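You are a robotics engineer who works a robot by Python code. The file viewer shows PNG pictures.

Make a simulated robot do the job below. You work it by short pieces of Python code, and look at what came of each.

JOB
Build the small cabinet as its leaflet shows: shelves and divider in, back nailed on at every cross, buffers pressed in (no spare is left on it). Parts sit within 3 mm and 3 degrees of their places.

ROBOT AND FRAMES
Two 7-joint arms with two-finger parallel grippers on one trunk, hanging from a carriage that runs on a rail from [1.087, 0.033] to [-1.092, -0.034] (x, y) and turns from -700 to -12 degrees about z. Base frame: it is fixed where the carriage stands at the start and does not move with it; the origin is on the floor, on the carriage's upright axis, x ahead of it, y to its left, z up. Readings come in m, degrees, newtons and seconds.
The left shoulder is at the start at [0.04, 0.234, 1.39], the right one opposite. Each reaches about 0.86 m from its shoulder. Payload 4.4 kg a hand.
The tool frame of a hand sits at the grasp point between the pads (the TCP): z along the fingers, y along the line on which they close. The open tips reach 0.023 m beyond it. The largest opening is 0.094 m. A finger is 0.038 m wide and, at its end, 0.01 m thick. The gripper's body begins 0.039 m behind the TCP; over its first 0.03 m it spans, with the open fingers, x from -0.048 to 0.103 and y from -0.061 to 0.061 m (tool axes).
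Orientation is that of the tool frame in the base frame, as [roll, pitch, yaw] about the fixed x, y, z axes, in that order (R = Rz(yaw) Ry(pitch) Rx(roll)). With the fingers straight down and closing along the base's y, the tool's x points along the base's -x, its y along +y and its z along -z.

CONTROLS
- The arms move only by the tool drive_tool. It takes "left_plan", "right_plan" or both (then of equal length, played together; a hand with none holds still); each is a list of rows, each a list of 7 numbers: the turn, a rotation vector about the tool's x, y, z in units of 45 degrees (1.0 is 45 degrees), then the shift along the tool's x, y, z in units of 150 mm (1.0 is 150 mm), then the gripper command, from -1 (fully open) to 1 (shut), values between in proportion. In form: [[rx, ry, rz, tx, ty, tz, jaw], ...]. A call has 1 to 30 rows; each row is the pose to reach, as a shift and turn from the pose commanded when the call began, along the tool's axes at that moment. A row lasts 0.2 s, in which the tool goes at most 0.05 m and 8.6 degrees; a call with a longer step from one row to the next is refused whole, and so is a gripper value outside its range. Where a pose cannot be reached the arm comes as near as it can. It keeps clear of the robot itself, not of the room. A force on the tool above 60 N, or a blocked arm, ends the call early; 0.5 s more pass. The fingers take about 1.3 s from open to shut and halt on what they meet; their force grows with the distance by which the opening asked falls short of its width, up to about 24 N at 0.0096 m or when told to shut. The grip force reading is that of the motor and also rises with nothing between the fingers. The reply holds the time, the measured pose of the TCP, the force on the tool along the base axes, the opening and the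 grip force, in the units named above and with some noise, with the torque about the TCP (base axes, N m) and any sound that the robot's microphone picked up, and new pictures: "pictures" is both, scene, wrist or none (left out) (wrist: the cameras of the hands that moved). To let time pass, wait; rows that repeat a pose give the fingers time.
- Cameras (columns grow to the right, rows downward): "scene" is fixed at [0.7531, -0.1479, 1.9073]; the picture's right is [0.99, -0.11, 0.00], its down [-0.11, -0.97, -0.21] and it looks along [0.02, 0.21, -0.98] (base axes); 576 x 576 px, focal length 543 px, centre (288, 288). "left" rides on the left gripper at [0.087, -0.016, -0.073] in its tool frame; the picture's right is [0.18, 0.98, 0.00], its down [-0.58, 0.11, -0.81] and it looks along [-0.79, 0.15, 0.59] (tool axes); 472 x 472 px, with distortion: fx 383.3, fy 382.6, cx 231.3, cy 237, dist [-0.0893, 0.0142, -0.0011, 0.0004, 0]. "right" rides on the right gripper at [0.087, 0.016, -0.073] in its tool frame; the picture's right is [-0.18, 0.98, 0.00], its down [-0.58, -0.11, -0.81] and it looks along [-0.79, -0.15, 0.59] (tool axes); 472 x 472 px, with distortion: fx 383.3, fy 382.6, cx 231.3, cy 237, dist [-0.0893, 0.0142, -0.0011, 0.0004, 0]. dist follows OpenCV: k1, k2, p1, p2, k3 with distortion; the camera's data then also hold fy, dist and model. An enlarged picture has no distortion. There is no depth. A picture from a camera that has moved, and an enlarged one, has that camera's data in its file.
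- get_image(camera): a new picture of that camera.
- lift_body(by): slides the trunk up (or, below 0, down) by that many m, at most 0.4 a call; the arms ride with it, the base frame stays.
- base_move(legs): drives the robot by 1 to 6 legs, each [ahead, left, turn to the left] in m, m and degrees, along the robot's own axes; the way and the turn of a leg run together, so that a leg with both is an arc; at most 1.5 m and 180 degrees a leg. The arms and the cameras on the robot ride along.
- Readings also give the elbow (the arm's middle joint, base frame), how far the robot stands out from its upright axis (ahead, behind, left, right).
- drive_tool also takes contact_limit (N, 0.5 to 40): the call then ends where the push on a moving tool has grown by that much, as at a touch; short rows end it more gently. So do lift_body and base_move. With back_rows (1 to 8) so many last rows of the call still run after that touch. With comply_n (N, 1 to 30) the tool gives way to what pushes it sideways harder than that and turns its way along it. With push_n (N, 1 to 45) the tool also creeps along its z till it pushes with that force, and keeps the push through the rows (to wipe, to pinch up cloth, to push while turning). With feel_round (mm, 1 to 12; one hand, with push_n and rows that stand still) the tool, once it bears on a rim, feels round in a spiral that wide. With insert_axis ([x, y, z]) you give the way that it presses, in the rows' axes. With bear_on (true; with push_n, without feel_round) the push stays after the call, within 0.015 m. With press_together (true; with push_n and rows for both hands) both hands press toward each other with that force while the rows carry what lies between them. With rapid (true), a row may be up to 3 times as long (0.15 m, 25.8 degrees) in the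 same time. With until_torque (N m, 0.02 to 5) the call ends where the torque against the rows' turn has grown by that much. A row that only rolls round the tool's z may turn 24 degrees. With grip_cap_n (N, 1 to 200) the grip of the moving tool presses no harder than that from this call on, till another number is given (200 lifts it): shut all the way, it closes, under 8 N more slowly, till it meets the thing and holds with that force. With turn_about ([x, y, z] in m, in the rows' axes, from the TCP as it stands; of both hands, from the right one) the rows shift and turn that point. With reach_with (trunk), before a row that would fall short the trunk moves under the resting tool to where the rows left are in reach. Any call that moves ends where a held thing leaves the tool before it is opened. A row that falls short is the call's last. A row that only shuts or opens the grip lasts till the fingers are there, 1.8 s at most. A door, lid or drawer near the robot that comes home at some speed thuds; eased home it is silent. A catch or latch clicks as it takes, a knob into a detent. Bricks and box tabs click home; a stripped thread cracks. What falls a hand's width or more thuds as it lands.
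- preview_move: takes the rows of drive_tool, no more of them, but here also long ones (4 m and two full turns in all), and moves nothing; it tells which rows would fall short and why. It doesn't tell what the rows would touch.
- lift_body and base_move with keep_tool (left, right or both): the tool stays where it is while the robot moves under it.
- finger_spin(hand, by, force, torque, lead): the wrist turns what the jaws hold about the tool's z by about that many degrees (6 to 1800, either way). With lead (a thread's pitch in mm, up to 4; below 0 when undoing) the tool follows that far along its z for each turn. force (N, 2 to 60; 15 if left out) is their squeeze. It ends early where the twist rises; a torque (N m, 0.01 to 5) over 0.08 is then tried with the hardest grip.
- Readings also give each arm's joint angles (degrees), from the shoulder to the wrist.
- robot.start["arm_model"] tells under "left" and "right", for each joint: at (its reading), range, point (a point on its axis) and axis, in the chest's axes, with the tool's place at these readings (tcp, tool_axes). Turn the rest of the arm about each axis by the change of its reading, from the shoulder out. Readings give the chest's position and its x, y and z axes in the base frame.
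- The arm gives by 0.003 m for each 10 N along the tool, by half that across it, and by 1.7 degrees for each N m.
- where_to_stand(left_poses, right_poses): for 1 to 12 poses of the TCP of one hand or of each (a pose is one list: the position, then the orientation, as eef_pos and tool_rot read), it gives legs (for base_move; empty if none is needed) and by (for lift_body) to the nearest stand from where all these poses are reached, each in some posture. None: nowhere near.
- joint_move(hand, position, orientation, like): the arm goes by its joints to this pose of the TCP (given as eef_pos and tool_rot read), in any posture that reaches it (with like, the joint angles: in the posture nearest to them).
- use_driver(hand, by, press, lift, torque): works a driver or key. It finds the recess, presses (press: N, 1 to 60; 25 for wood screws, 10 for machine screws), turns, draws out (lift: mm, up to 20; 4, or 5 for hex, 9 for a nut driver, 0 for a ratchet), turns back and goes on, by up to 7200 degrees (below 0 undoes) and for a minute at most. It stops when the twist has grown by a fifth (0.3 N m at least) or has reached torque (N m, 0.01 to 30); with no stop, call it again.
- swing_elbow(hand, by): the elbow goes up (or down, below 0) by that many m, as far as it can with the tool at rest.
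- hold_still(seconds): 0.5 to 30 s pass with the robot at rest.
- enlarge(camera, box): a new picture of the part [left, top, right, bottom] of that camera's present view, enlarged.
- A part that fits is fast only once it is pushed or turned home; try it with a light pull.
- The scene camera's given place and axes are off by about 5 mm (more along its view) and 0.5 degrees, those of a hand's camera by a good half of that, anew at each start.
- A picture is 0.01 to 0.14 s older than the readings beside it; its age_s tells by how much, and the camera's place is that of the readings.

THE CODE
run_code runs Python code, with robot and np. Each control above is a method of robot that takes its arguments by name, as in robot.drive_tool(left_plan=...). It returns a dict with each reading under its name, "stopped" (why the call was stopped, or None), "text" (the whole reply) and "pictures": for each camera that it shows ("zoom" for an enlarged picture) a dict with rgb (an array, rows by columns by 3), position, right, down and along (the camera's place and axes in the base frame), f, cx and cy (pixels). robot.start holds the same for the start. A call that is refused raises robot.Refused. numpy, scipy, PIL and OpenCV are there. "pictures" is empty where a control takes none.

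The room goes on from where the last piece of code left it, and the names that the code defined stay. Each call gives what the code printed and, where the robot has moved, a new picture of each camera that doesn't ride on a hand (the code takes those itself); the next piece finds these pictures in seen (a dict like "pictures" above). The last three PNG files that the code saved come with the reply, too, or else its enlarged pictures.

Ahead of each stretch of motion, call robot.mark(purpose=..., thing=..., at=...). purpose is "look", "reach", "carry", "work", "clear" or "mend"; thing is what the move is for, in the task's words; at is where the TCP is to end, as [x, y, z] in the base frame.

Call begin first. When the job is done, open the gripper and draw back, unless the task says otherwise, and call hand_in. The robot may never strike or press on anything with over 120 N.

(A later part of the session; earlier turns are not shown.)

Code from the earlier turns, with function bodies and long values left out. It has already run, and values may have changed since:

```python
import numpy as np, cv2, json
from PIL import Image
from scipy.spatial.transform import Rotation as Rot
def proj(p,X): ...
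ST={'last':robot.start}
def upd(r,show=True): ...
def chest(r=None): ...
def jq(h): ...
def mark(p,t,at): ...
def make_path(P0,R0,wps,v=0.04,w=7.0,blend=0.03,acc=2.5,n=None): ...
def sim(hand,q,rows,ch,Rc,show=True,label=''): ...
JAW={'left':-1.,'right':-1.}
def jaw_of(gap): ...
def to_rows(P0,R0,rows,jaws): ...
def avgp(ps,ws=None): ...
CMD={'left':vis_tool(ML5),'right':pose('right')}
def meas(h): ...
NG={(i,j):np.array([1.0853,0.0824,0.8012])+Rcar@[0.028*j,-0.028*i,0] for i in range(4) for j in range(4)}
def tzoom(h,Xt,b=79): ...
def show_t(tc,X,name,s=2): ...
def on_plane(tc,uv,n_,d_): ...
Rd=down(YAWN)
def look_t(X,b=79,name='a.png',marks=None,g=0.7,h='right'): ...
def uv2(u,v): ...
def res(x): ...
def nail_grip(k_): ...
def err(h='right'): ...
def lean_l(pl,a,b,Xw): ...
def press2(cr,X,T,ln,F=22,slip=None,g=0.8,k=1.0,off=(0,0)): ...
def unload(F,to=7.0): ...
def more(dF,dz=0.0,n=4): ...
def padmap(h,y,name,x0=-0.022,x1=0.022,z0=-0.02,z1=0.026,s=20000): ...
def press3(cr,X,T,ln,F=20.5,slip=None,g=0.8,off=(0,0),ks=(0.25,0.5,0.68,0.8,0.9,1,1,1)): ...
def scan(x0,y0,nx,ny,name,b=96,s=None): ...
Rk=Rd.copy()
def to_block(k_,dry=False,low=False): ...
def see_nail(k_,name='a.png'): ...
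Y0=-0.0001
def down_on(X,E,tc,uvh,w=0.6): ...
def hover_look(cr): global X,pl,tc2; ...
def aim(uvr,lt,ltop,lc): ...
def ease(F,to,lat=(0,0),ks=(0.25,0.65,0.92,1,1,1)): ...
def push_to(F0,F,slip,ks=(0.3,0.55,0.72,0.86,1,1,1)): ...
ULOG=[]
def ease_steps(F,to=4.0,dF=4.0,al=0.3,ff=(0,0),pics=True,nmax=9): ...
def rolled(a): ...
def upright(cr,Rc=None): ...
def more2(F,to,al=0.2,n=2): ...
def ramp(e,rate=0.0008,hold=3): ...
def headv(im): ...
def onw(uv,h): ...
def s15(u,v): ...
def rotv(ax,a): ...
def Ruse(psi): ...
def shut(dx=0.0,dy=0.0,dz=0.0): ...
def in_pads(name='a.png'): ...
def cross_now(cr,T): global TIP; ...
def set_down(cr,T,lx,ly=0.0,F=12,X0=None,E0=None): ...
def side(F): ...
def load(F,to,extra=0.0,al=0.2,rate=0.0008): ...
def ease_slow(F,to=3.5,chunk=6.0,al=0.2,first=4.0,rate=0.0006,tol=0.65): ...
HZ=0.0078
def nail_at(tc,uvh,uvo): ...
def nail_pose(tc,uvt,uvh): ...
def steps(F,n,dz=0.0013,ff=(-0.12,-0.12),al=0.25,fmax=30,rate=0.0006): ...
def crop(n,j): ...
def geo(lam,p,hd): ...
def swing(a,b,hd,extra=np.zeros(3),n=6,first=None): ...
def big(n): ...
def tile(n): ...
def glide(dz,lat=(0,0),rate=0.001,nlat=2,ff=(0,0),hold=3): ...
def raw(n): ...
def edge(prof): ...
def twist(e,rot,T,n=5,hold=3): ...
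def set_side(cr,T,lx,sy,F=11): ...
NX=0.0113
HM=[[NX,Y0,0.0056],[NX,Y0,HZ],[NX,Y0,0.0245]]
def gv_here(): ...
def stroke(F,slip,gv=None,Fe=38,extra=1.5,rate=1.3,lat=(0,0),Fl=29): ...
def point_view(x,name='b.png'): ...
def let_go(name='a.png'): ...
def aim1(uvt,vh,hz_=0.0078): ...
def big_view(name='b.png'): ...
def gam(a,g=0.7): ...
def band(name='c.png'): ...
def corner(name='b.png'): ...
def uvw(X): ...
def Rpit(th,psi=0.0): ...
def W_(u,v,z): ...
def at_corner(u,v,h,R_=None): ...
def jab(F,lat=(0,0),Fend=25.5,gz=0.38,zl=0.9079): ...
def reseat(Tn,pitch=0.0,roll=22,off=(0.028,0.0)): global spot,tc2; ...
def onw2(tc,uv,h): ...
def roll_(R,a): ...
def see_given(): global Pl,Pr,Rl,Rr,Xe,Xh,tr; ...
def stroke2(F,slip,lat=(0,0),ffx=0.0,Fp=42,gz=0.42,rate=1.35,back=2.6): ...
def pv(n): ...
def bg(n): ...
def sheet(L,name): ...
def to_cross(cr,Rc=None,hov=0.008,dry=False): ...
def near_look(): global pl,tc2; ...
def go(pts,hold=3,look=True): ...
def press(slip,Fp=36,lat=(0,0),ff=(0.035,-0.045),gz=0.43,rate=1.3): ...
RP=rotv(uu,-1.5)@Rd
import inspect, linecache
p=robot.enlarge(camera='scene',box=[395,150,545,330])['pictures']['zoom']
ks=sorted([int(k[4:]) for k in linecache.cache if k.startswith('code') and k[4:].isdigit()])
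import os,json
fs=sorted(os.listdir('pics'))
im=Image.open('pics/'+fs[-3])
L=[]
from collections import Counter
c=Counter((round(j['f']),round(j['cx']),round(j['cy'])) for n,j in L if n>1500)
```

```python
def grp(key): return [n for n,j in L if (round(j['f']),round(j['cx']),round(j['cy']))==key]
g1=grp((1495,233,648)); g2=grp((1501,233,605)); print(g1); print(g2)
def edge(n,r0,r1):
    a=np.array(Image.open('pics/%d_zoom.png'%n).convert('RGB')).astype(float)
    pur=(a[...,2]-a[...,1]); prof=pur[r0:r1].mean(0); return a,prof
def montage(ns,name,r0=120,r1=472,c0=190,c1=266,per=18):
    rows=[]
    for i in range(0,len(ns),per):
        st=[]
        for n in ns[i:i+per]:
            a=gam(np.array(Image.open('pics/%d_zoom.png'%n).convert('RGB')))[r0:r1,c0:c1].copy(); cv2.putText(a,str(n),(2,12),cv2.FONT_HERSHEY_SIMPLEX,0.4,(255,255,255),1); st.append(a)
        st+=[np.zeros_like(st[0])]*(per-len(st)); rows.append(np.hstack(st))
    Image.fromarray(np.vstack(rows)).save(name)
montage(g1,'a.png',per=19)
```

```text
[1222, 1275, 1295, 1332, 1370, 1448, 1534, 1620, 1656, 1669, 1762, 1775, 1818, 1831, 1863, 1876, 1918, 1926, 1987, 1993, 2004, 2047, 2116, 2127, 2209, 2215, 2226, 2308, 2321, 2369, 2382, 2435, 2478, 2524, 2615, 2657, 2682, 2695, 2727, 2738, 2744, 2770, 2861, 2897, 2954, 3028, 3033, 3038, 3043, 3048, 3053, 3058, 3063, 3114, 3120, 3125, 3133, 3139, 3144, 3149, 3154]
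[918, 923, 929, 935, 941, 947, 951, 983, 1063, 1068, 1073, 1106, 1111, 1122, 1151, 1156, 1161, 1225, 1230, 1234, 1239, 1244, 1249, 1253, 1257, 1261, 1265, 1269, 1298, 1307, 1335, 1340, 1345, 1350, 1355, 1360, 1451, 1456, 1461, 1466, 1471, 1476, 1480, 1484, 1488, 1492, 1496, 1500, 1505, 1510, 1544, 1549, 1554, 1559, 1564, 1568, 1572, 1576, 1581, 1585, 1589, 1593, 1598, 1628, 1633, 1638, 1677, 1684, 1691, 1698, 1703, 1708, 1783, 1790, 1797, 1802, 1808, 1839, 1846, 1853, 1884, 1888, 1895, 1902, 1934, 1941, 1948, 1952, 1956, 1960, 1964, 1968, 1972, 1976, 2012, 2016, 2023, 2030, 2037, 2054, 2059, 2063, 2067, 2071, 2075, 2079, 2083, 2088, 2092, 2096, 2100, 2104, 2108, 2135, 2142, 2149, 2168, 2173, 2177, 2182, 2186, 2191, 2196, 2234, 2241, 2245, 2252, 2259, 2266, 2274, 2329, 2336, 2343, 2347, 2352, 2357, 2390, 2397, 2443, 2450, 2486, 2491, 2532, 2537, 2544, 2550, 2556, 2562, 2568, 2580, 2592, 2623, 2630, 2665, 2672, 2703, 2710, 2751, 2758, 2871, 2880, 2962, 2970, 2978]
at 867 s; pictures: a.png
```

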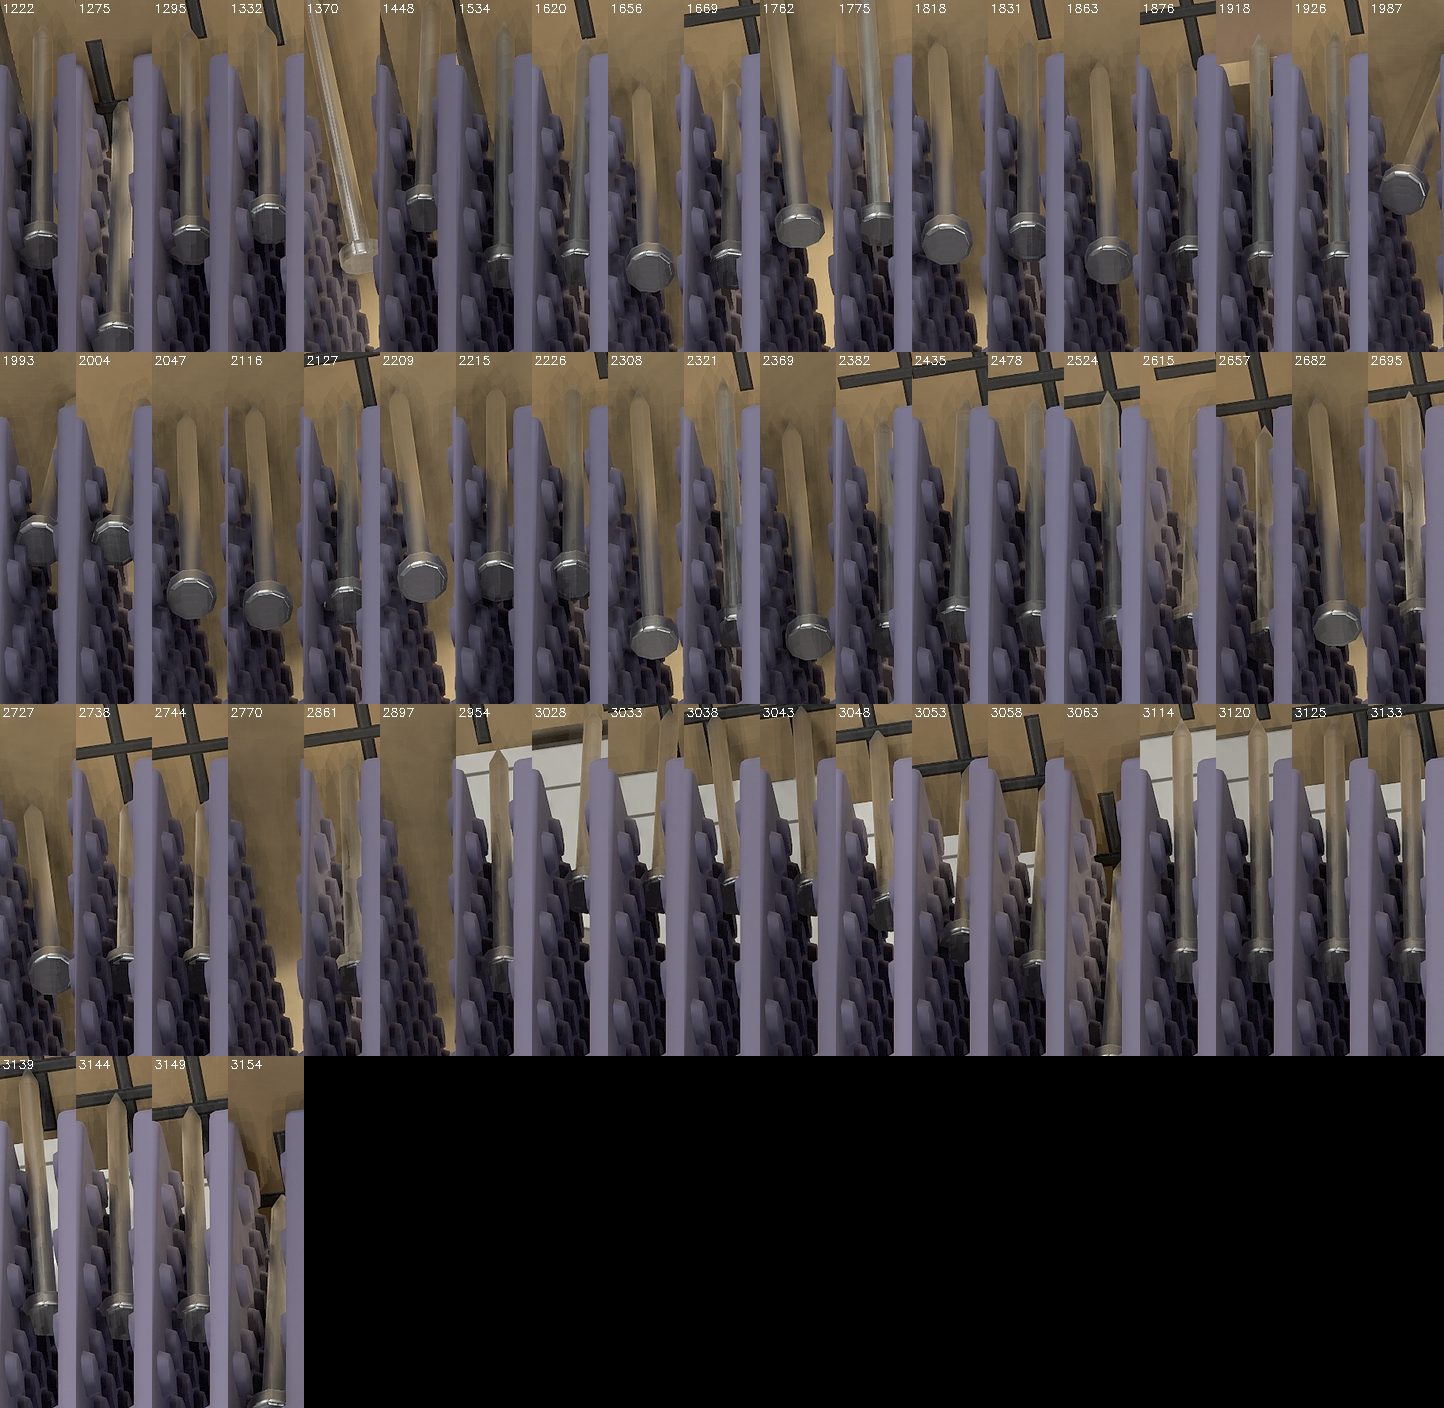

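```python
ref=None; out=[]
for n in g2:
    a=np.array(Image.open('pics/%d_zoom.png'%n).convert('RGB')).astype(np.float32); g=cv2.GaussianBlur(a.mean(2),(0,0),1.0)
    pr=g[330:400,395:470].mean(0)  # outer edge of the right finger
    b=cv2.GaussianBlur(a[...,2]-a[...,1],(0,0),1.0)
    p1=g[150:175,236:275].mean(0); d=np.diff(p1); 
    p2=b[190:300,380:450].mean(0); d2=-np.diff(p2); i=d2.argmax(); w=d2[max(i-3,0):i+4].clip(0); e2=380+(np.arange(max(i-3,0),max(i-3,0)+len(w))*w).sum()/w.sum()
    hb=cv2.GaussianBlur(a[255:470,218:246,2],(0,0),0.8).mean(1); hv=(255+hb.argmax())*2-80
    out.append((n,round(float(e2),1),int(hv)))
print(out)
montage([n for n in g2 if n<1500],'a.png',r0=100,per=18)
```

```text
[(918, 418.8, 610), (923, 413.0, 610), (929, 420.0, 626), (935, 422.7, 628), (941, 422.9, 628), (947, 419.0, 628), (951, 445.2, 430), (983, 414.0, 644), (1063, 413.9, 600), (1068, 412.0, 600), (1073, 431.2, 600), (1106, 411.1, 736), (1111, 412.0, 778), (1122, 412.0, 808), (1151, 413.0, 612), (1156, 413.0, 612), (1161, 383.8, 858), (1225, 413.0, 566), (1230, 412.9, 568), (1234, 412.0, 570), (1239, 412.0, 620), (1244, 413.9, 720), (1249, 413.0, 720), (1253, 413.0, 720), (1257, 414.9, 720), (1261, 413.0, 720), (1265, 412.1, 720), (1269, 412.0, 720), (1298, 413.0, 606), (1307, 413.9, 642), (1335, 413.0, 536), (1340, 412.0, 592), (1345, 414.9, 654), (1350, 413.0, 678), (1355, 412.9, 684), (1360, 413.0, 724), (1451, 413.0, 462), (1456, 412.0, 514), (1461, 412.0, 550), (1466, 412.0, 592), (1471, 411.0, 586), (1476, 413.0, 588), (1480, 413.0, 590), (1484, 410.1, 590), (1488, 412.0, 590), (1492, 411.1, 588), (1496, 411.0, 588), (1500, 411.0, 588), (1505, 416.9, 586), (1510, 382.2, 616), (1544, 412.1, 586), (1549, 412.1, 592), (1554, 413.0, 616), (1559, 412.0, 618), (1564, 413.0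, 622), (1568, 412.1, 626), (1572, 412.1, 626), (1576, 413.0, 630), (1581, 413.0, 628), (1585, 413.0, 632), (1589, 412.1, 630), (1593, 412.1, 630), (1598, 381.7, 622), (1628, 412.0, 572), (1633, 412.0, 602), (1638, 413.0, 690), (1677, 412.0, 576), (1684, 413.0, 576), (1691, 412.1, 586), (1698, 412.0, 622), (1703, 412.1, 624), (1708, 412.0, 666), (1783, 412.0, 504), (1790, 412.0, 526), (1797, 412.1, 584), (1802, 412.0, 622), (1808, 412.0, 740), (1839, 412.0, 524), (1846, 413.0, 590), (1853, 412.0, 598), (1884, 412.1, 564), (1888, 412.1, 560), (1895, 410.0, 564), (1902, 413.0, 566), (1934, 413.0, 584), (1941, 412.1, 658), (1948, 412.0, 686), (1952, 412.0, 692), (1956, 412.0, 704), (1960, 412.0, 728), (1964, 412.1, 734), (1968, 413.0, 740), (1972, 412.1, 740), (1976, 412.1, 748), (2012, 413.0, 430), (2016, 412.0, 442), (2023, 413.0, 568), (2030, 412.1, 572), (2037, 413.1, 762), (2054, 406.1, 552), (2059, 407.0, 552), (2063, 407.0, 552), (2067, 406.1, 568), (2071, 408.0, 568), (2075, 408.0, 586), (2079, 408.0, 604), (2083, 408.0, 628), (2088, 407.0, 636), (2092, 408.9, 640), (2096, 407.0, 642), (2100, 408.0, 642), (2104, 408.9, 662), (2108, 409.0, 690), (2135, 412.1, 552), (2142, 412.1, 642), (2149, 412.0, 646), (2168, 412.0, 646), (2173, 412.0, 646), (2177, 412.0, 656), (2182, 413.0, 656), (2186, 413.0, 662), (2191, 412.1, 694), (2196, 412.0, 750), (2234, 412.0, 494), (2241, 411.1, 500), (2245, 412.0, 514), (2252, 412.0, 526), (2259, 413.0, 538), (2266, 412.0, 588), (2274, 413.0, 588), (2329, 413.0, 602), (2336, 412.0, 616), (2343, 413.0, 654), (2347, 412.0, 658), (2352, 412.1, 658), (2357, 412.0, 730), (2390, 412.0, 616), (2397, 414.0, 824), (2443, 412.0, 584), (2450, 413.0, 762), (2486, 413.0, 594), (2491, 413.0, 774), (2532, 410.1, 602), (2537, 415.8, 652), (2544, 411.1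, 652), (2550, 415.0, 652), (2556, 411.1, 654), (2562, 414.9, 656), (2568, 413.0, 656), (2580, 414.9, 650), (2592, 415.8, 660), (2623, 412.0, 600), (2630, 412.0, 806), (2665, 417.5, 470), (2672, 413.0, 838), (2703, 416.8, 586), (2710, 415.9, 770), (2751, 416.8, 590), (2758, 414.9, 844), (2871, 416.8, 588), (2880, 415.8, 822), (2962, 408.0, 578), (2970, 406.1, 580), (2978, 409.9, 818)]
at 867 s; pictures: a.png
```

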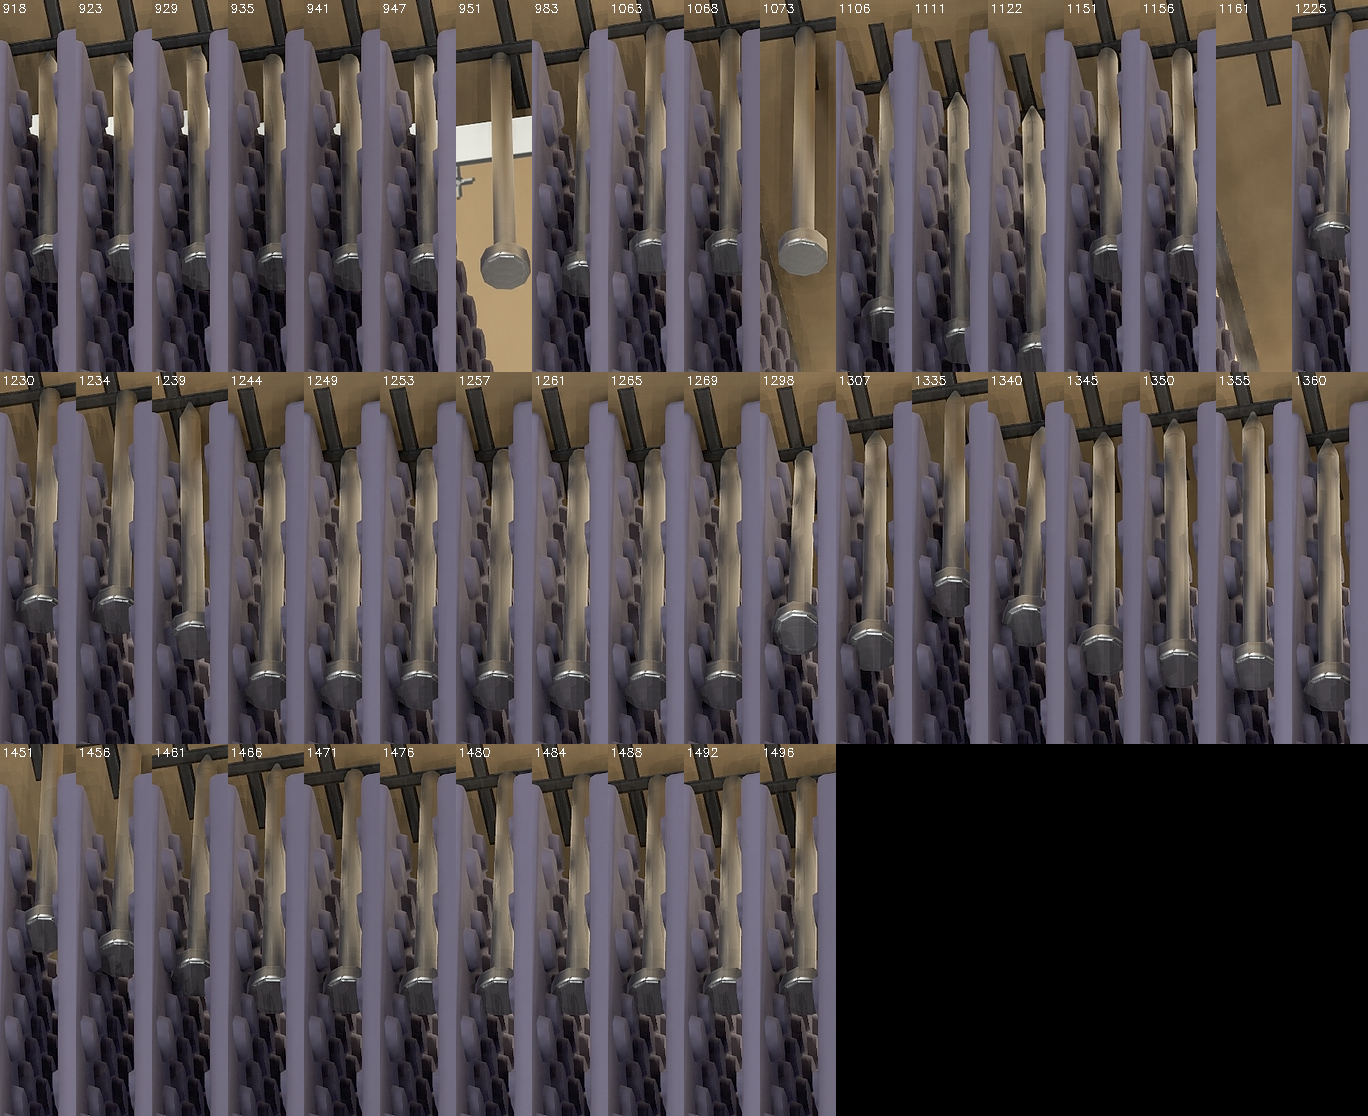

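```python
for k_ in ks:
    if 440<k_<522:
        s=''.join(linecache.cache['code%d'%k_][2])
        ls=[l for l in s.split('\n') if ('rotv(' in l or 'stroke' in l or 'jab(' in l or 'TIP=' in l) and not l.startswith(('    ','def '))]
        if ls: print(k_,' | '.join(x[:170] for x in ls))
print(Rot.from_matrix(Rk).as_euler('xyz',degrees=True),Rot.from_matrix(Rd).as_euler('xyz',degrees=True),Rot.from_matrix(RP).as_euler('xyz',degrees=True))
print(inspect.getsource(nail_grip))
```

```text
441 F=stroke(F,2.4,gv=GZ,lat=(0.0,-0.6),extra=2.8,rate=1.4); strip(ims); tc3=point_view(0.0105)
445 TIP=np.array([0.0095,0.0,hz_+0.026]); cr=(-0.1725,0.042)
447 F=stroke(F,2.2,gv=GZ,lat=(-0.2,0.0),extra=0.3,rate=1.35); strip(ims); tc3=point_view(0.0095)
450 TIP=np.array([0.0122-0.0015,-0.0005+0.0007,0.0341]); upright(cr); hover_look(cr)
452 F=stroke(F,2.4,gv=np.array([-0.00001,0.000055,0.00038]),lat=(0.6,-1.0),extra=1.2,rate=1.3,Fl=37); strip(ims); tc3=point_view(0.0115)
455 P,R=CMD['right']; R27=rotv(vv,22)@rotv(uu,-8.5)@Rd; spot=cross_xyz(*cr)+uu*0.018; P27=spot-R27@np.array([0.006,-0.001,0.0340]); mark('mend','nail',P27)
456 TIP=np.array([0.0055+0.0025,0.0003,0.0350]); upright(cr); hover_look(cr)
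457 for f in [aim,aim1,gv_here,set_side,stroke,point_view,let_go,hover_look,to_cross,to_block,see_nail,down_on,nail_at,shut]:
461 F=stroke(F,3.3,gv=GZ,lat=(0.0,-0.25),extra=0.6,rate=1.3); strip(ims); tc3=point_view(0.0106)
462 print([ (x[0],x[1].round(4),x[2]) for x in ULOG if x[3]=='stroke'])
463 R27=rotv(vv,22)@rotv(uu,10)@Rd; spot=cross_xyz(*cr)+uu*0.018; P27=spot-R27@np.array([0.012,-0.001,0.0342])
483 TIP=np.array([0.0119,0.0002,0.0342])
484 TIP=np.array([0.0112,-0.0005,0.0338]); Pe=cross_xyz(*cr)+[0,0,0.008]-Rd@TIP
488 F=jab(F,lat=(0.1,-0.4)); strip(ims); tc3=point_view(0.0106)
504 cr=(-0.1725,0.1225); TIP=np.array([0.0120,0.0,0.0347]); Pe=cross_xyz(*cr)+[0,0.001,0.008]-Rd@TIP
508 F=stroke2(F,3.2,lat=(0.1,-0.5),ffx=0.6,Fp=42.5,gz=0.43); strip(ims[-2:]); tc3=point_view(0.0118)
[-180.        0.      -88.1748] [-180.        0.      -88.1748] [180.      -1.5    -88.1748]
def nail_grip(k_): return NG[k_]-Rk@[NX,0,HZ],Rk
at 867 s; pictures: none, as the robot has not moved
```

```python
P,R=CMD['right']; k=(3,3); HOLE=np.r_[NG[k][:2],0.7853]+Rk@np.array([-0.0012,0.0018,0]); Tq=np.array([0.0110,0.0004,0.0238])
Ph_=HOLE+[0,0,0.008]-Rk@(Tq+[-0.0036,0.0007,-0.0024]); mark('mend','nail',Ph_-[0,0,0.008])
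pre=[(P+np.array(x)*0.001,R,0) for x in ((-0.4,1.0,2.6),(-0.9,2.2,5.4),(-1.3,3.2,8.2),(-1.5,3.6,11.5),(-1.5,3.6,16),(-1.5,3.6,24))]
P1=pre[-1][0]
rows=pre+make_path(P1,R,[(P1+[0.01,-0.01,0.035],R),(np.array([0.9,0.13,0.968]),Rk),(np.array([Ph_[0]-0.03,Ph_[1]+0.01,0.95]),Rk),(Ph_+[0,0,0.04],Rk),(Ph_+[0,0,0.004],Rk)],0.044,7,0.018,acc=1.5)+[(Ph_+[0,0,0.001],Rk,0),(Ph_,Rk,0)]
sim('right',jq('right'),rows,*chest(),label='sim'); assert len(rows)<=30
r=robot.drive_tool(right_plan=to_rows(P,R,rows,[1.0]*len(rows)),pictures='none'); upd(r,False); CMD['right']=rows[-1][:2]
Pa,Ra=avgp(list(meas('right'))); Xo=Ra.T@(HOLE-Pa); print(r['stopped'],r['right_finger_gap'],Xo*1000,(err()*1000).round(1))
tc2=look_t([0.012,0,0.014],118,'a.png',marks=[Xo,Tq,[0.0118,Y0,-0.0024]],g=0.55)
```

```text
sim 26 rows q [ 28.  41. -79.  62.  57. -43. -18.] elb [ 1.087 -0.185  1.226] err 0.0 0.0 margin 18.0 j 2 {'nails': (0.029, 'body')}
None 0.0023 [ 9.836   2.4826 31.7723] [-2.4 -1.3 -2.4]
at 873 s; pictures: scene, a.png
```

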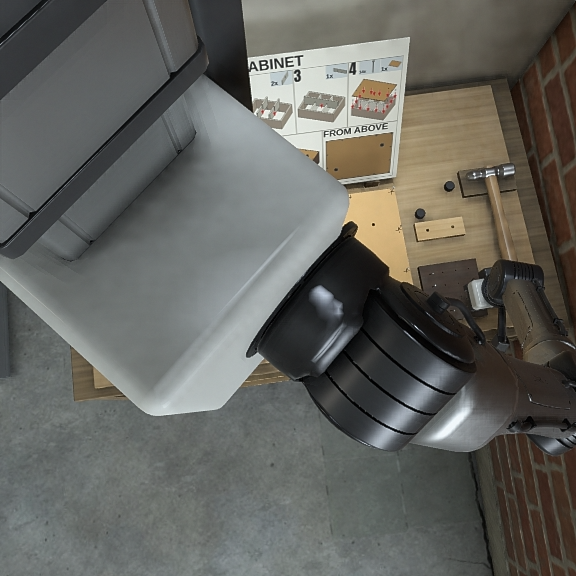

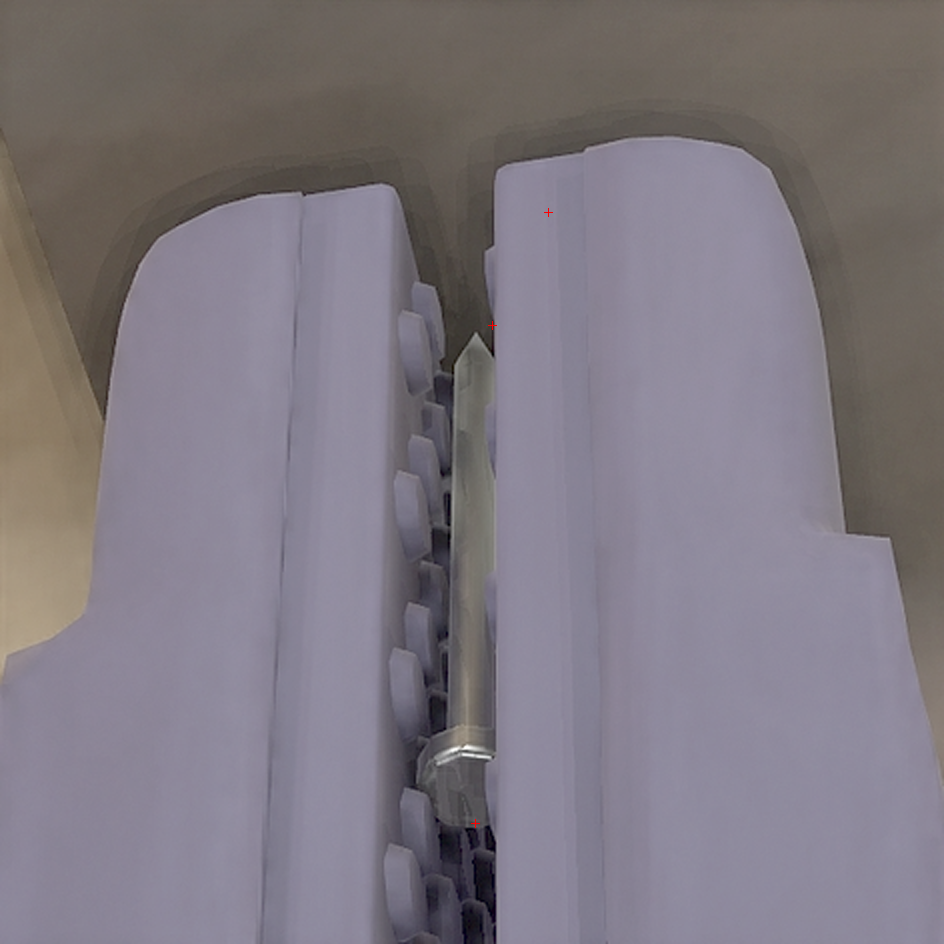

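```python
def hole_w(k_): return np.r_[NG[k_][:2],0.7853]+Rk@np.array([-0.0012,0.0018,0])
hs=[Ra.T@(hole_w(k_)-Pa) for k_ in NG]
tcw=look_t([0.0,0,0.03],330,'a.png',marks=hs,g=0.5)
print({k_:(NG[k_]*1000).round(1) for k_ in [(3,3),(3,2),(2,3),(2,2),(3,1)]})
```

```text
{(3, 3): array([1171.9,    1.1,  801.2]), (3, 2): array([1143.9,    0.2,  801.2]), (2, 3): array([1171. ,   29.1,  801.2]), (2, 2): array([1143.1,   28.2,  801.2]), (3, 1): array([1116. ,   -0.7,  801.2])}
at 873 s; pictures: a.png
```

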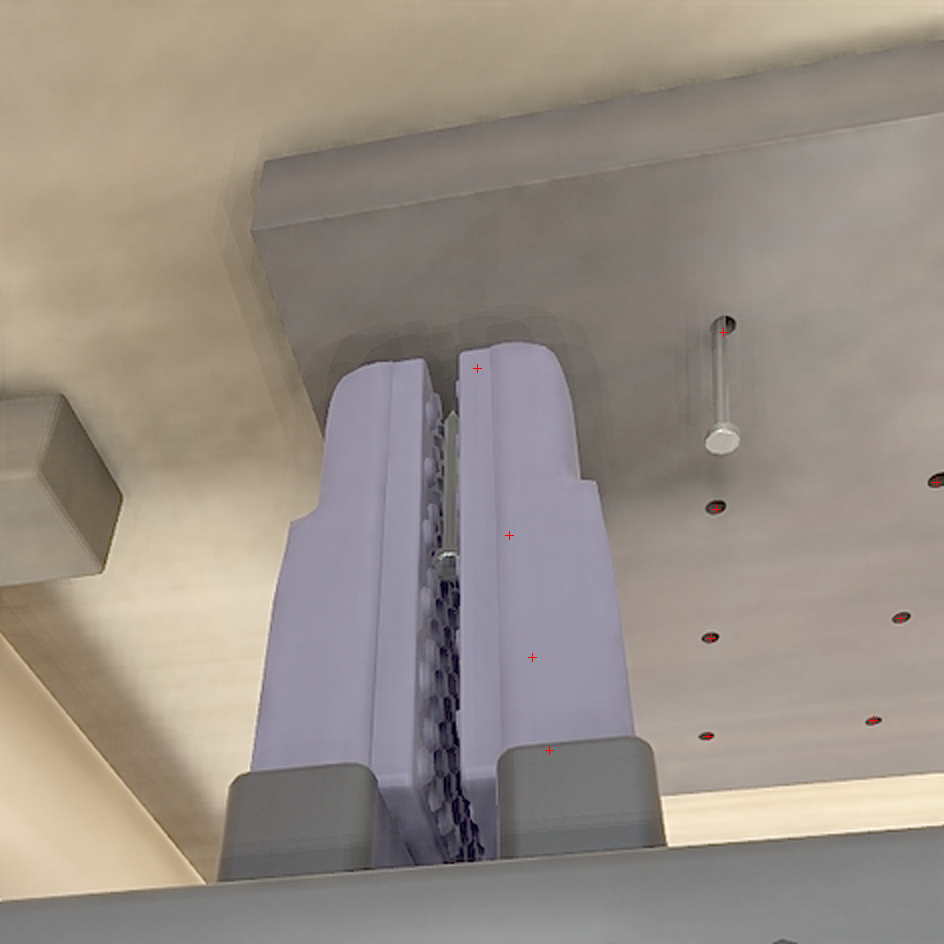

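```python
from scipy.optimize import least_squares
def fit_block(extra={},name='a.png',skip=((3,2),(3,1),(0,0),(1,0),(1,3)),show=True):
    Pa,Ra=avgp(list(meas('right'))); tc=tzoom('right',np.array([0.0,0.02,0.03]),330); g=cv2.GaussianBlur(tc['rgb'].astype(np.float32).mean(2),(0,0),0.7)
    obs={}
    for k_ in NG:
        if k_ in skip or k_[1]==3: continue
        u,v=proj(tc,Ra.T@(hole_w(k_)-Pa))[0]
        if not(10<u<461 and 10<v<461): continue
        u0,v0=int(round(u)),int(round(v)); w=g[v0-8:v0+9,u0-9:u0+10]; bg=np.median(w); d=(bg*0.8-w).clip(0)
        if w.min()>0.62*bg: continue
        yy,xx=np.mgrid[v0-8:v0+9,u0-9:u0+10]; m=np.minimum(d,0.25*bg); obs[k_]=np.array([(xx*m).sum(),(yy*m).sum()])/m.sum()
    for k_,uv in extra.items(): obs[k_]=np.array(uv2(*uv))
    c0=Ra.T@(hole_w((2,2))-Pa)
    def X_(p,k_): return c0+p[:3]*0.001+Rot.from_rotvec(np.radians(p[3:])).as_matrix()@(Ra.T@(hole_w(k_)-Pa)-c0)
    def res(p): return np.r_[np.concatenate([proj(tc,X_(p,k_))[0]-uv for k_,uv in obs.items()])/0.3,p[:3]/[3,3,1.5],p[3:]/0.4]
    s=least_squares(res,np.zeros(6)); p=s.x; print('fit',p.round(2),'res px',{k_:(proj(tc,X_(p,k_))[0]-uv).round(1).tolist() for k_,uv in obs.items()})
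    if show: tc['rgb']=np.clip((tc['rgb']/255.)**0.5*255,0,255).astype(np.uint8); show_t(tc,[X_(p,k_) for k_ in NG],name)
    return {k_:X_(p,k_) for k_ in NG},tc
HB,tcb=fit_block()
print(HB[(3,3)]*1000,HB[(3,2)]*1000)
Tq=on_plane(tc2,uv2(476,333),np.array([0,0,1.]),0.0240); Hq=on_plane(tc2,uv2(467,787),np.array([0,0,1.]),-0.0024); print(Tq*1000,Hq*1000)
```

```text
fit [ 1.43 -0.31 -0.9  -0.09 -0.01  0.11] res px {(0, 1): [-0.1, 0.0], (0, 2): [0.0, 0.0], (1, 1): [0.0, 0.0], (1, 2): [0.1, -0.1], (2, 1): [-0.0, -0.1], (2, 2): [-0.0, 0.1]}
[11.3234  2.2306 30.917 ] [11.0957 30.2297 30.8801]
[10.5754 -0.3096 24.    ] [13.549  -0.0405 -2.4   ]
at 873 s; pictures: a.png
```

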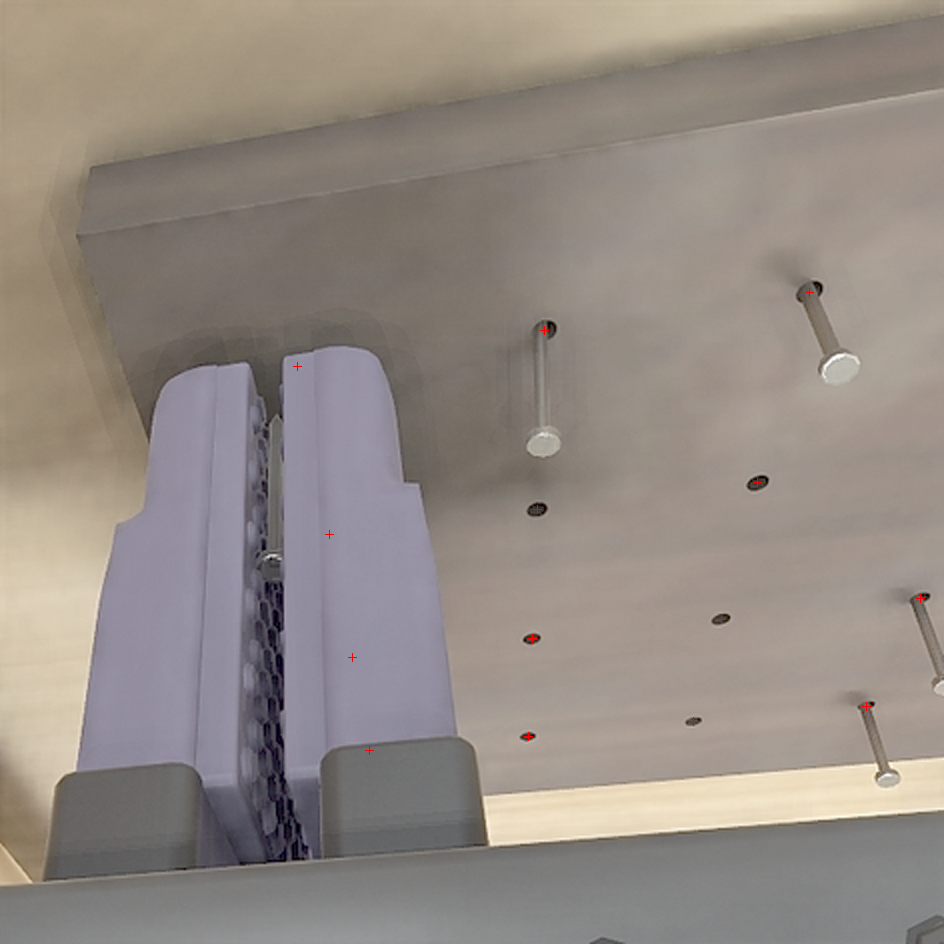

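```python
def tmove(d,fr=((0.6,0.6,0.3),(1,1,0.7),(1,1,1)),j=None,hold=0):
    P,R=CMD['right']; d=np.array(d,float)*0.001; j=JAW['right'] if j is None else j
    rows=[[0,0,0,*(d*np.array(k_)/0.15),j] for k_ in list(fr)+[(1,1,1)]*hold]
    r=robot.drive_tool(right_plan=rows,pictures='none'); upd(r,False); CMD['right']=(P+R@d,R); JAW['right']=j
    print('F',r.get('right_mean force',r['right_contact_force']),'gap',r['right_finger_gap'],'err',(err()*1000).round(1),r['stopped'] or ''); return r
r=tmove((0.2,1.7,4.8))
HB,tcb=fit_block(show=False); print(HB[(3,3)]*1000)
tc2=look_t([0.010,0,0.023],60,'a.png',marks=[HB[(3,3)],np.r_[Tq[:2],HB[(3,3)][2]]],g=0.5)
```

```text
F [-0.9, -0.1, 0.5] gap 0.0023 err [-2.7 -0.6 -2. ] 
fit [ 1.39  0.31 -0.33 -0.05 -0.07  0.18] res px {(0, 1): [-0.0, -0.0], (0, 2): [0.1, 0.0], (1, 1): [-0.0, 0.0], (1, 2): [0.0, -0.1], (2, 1): [0.0, -0.0], (2, 2): [-0.0, 0.1]}
[11.3554  0.474  26.3252]
at 874 s; pictures: scene, a.png
```

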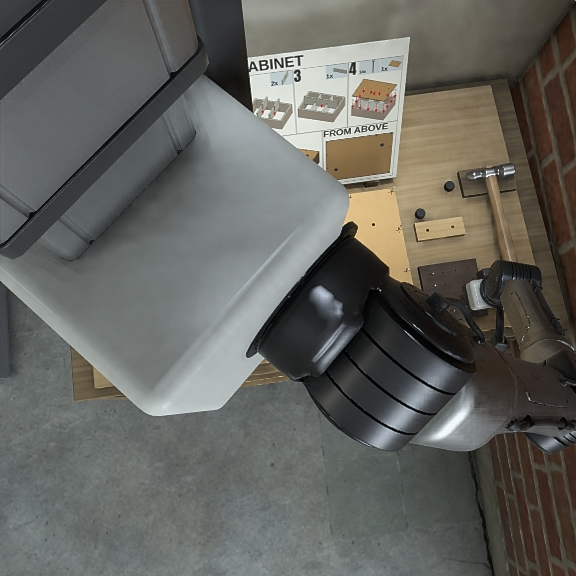

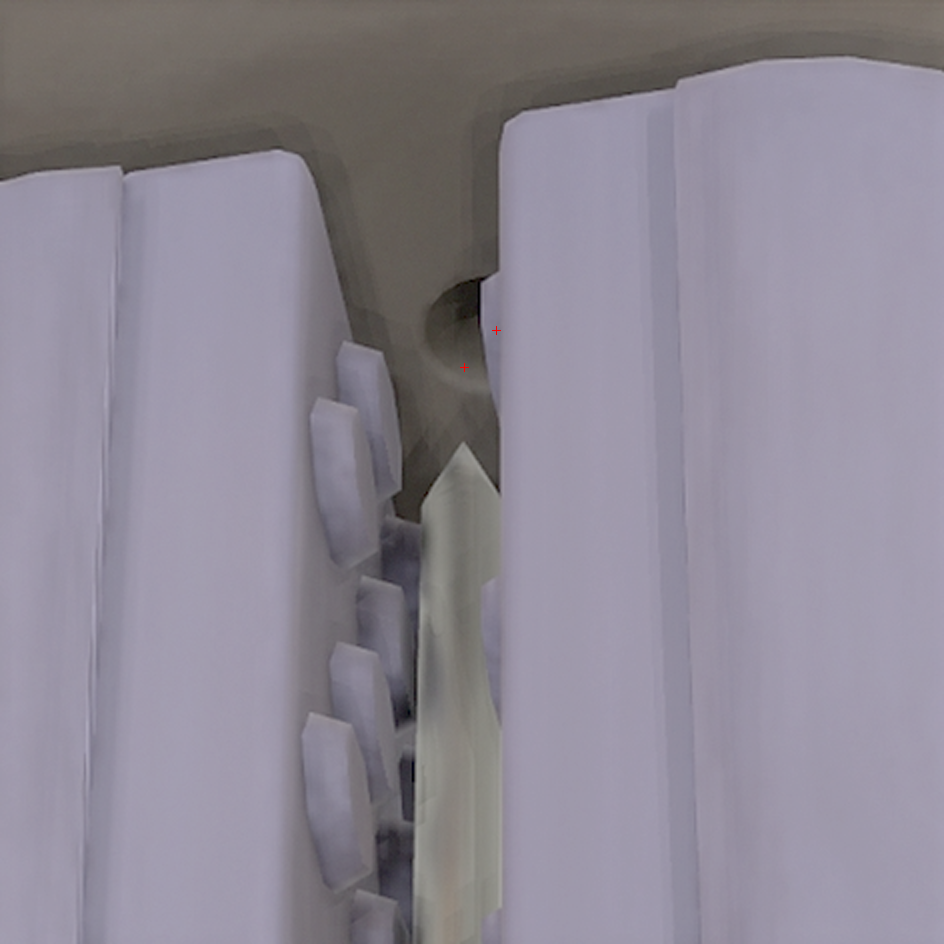

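```python
r=tmove((0.3,0.6,2.5),fr=((1,1,0.4),(1,1,0.8),(1,1,1)))
HB,tcb=fit_block(show=False); print(HB[(3,3)]*1000)
tc2=look_t([0.010,0,0.023],60,'a.png',marks=[HB[(3,3)],np.r_[Tq[:2],HB[(3,3)][2]]],g=0.5)
```

```text
F [-1.0, -0.9, 0.2] gap 0.0023 err [-3.6 -1.1 -2.4] 
fit [ 1.53  0.19 -0.9  -0.06 -0.03  0.13] res px {(0, 1): [-0.1, 0.1], (0, 2): [0.0, -0.1], (1, 1): [-0.1, 0.0], (1, 2): [0.1, -0.1], (2, 1): [0.0, -0.1], (2, 2): [-0.1, 0.2]}
[12.0564  0.22   23.609 ]
at 875 s; pictures: scene, a.png
```

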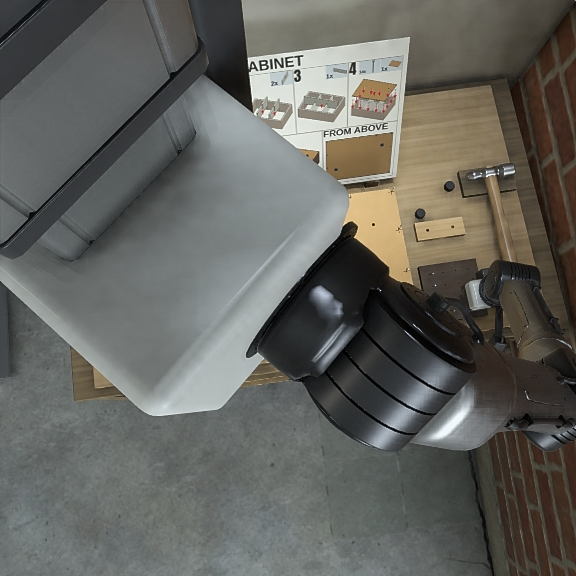

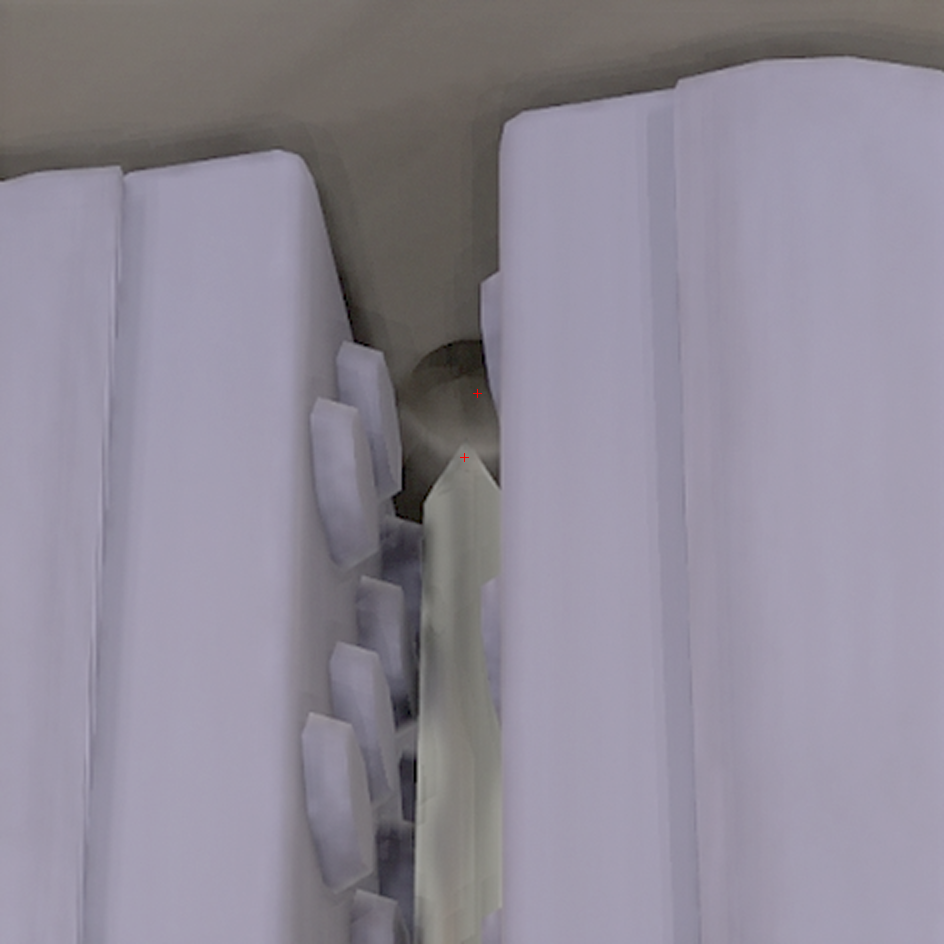

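```python
r=tmove((0.9,0.25,0.3),fr=((1,1,1),),hold=1)
HB,tcb=fit_block(show=False); print(HB[(3,3)]*1000)
tc2=look_t([0.010,0,0.023],60,'a.png',marks=[HB[(3,3)],np.r_[Tq[:2],HB[(3,3)][2]]],g=0.5)
```

```text
F [1.9, -0.9, 1.2] gap 0.0023 err [-4.3 -1.9 -2.3] 
fit [ 1.5  -0.13 -0.94 -0.06 -0.08  0.18] res px {(0, 1): [0.0, 0.0], (0, 2): [-0.0, 0.0], (1, 1): [0.0, -0.1], (1, 2): [-0.0, -0.1], (2, 1): [-0.0, 0.0], (2, 2): [0.0, 0.1]}
[11.9381  0.5022 23.2338]
at 875 s; pictures: scene, a.png
```

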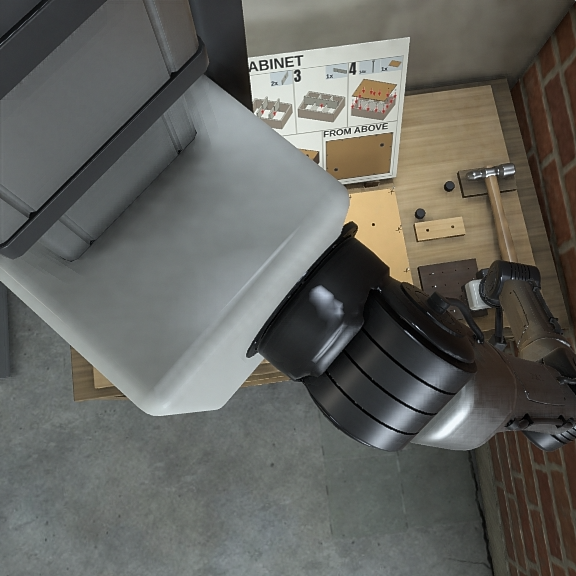

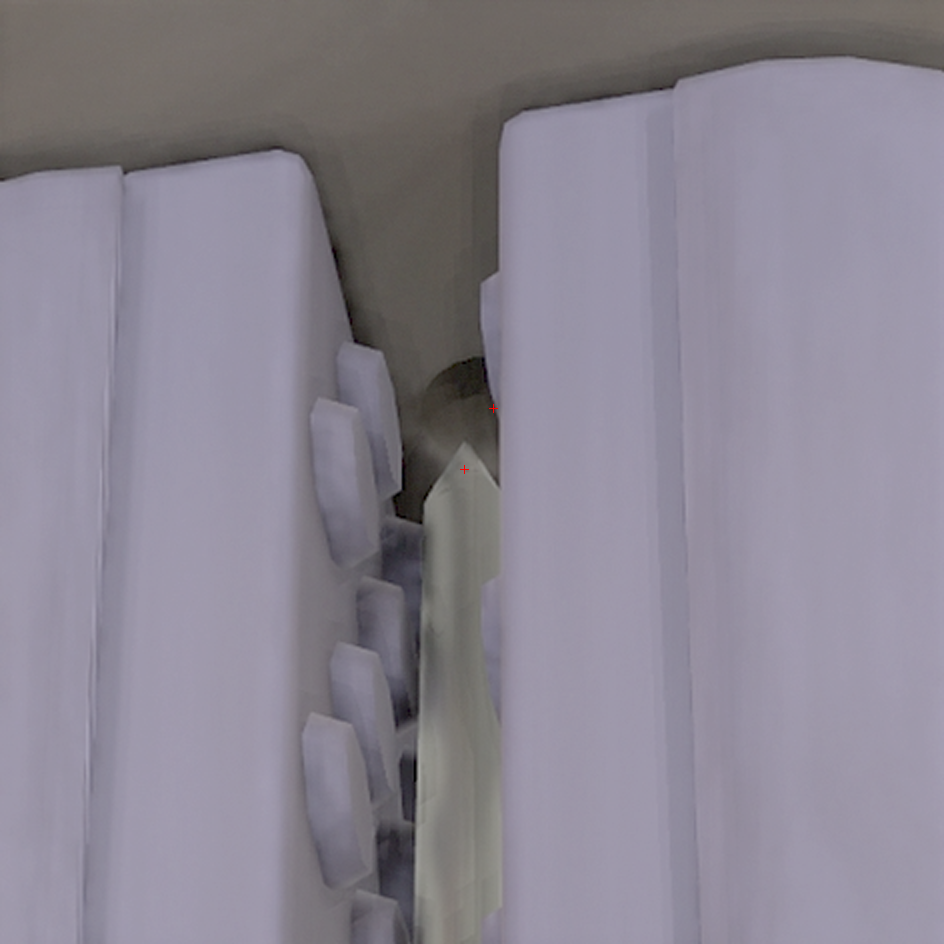

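```python
r=tmove((0.8,0.4,-0.3),fr=((1,1,1),),hold=1)
HB,tcb=fit_block(show=False); print(HB[(3,3)]*1000)
tc2=look_t([0.010,0,0.023],60,'a.png',marks=[HB[(3,3)],np.r_[Tq[:2],HB[(3,3)][2]]],g=0.5)
```

```text
F [1.5, 1.4, 2.4] gap 0.0023 err [-4.7 -1.4 -2.1] 
fit [ 1.36  0.32 -1.02 -0.03 -0.13  0.19] res px {(0, 1): [0.0, 0.0], (0, 2): [-0.0, -0.0], (1, 1): [-0.1, 0.1], (1, 2): [0.1, -0.1], (2, 1): [0.0, -0.1], (2, 2): [-0.0, 0.2]}
[11.361   0.1052 23.2574]
at 876 s; pictures: scene, a.png
```

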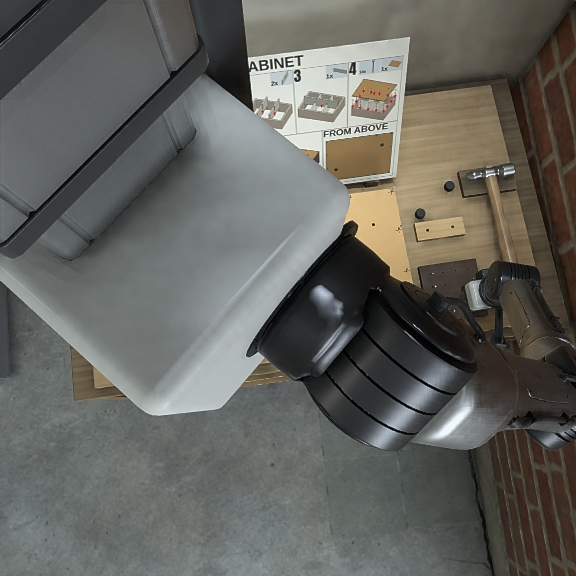

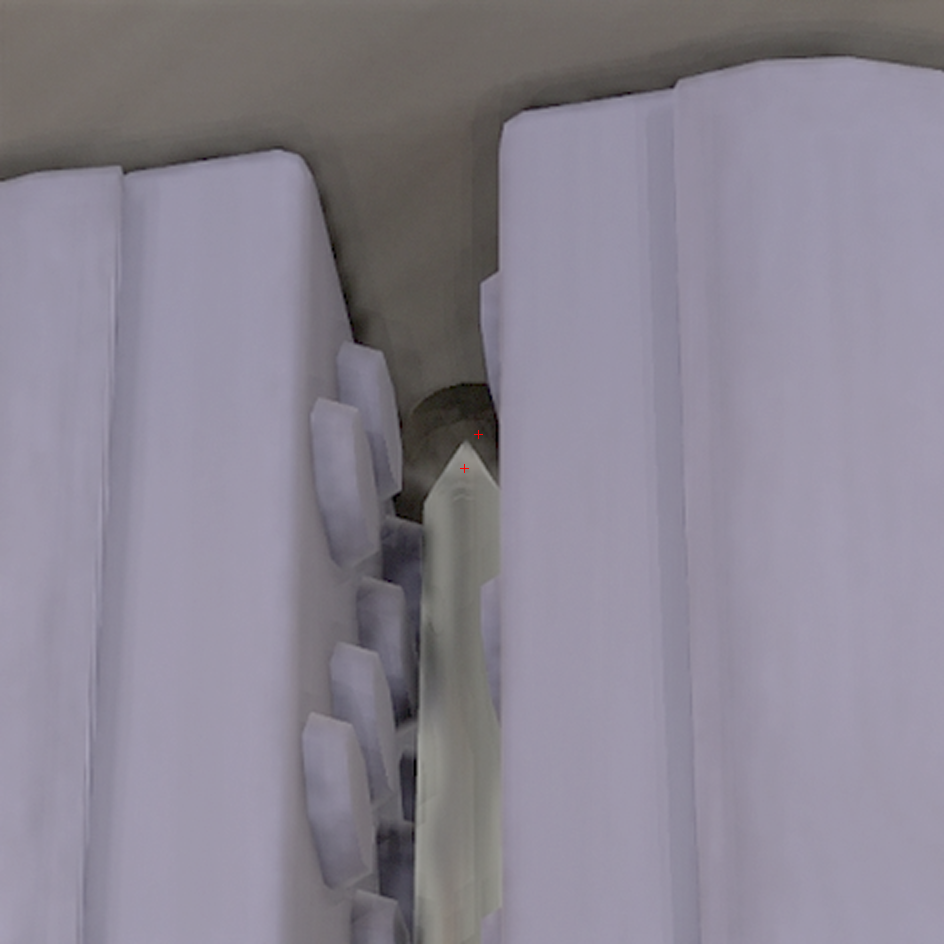

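```python
r=robot.drive_tool(right_plan=[[0,0,0,0,0,0,jaw_of(0.006)]],pictures='none'); upd(r,False); JAW['right']=jaw_of(0.006)
tcs=look_t([NX,0,0.015],100,'b.png',marks=HM); print(r['right_finger_gap'],r['right_contact_force'],HM,NX,HZ,Y0)
```

```text
0.0065 [0.0, 1.1, 3.4] [[0.0113, -0.0001, 0.0056], [0.0113, -0.0001, 0.0078], [0.0113, -0.0001, 0.0245]] 0.0113 0.0078 -0.0001
at 877 s; pictures: scene, b.png
```

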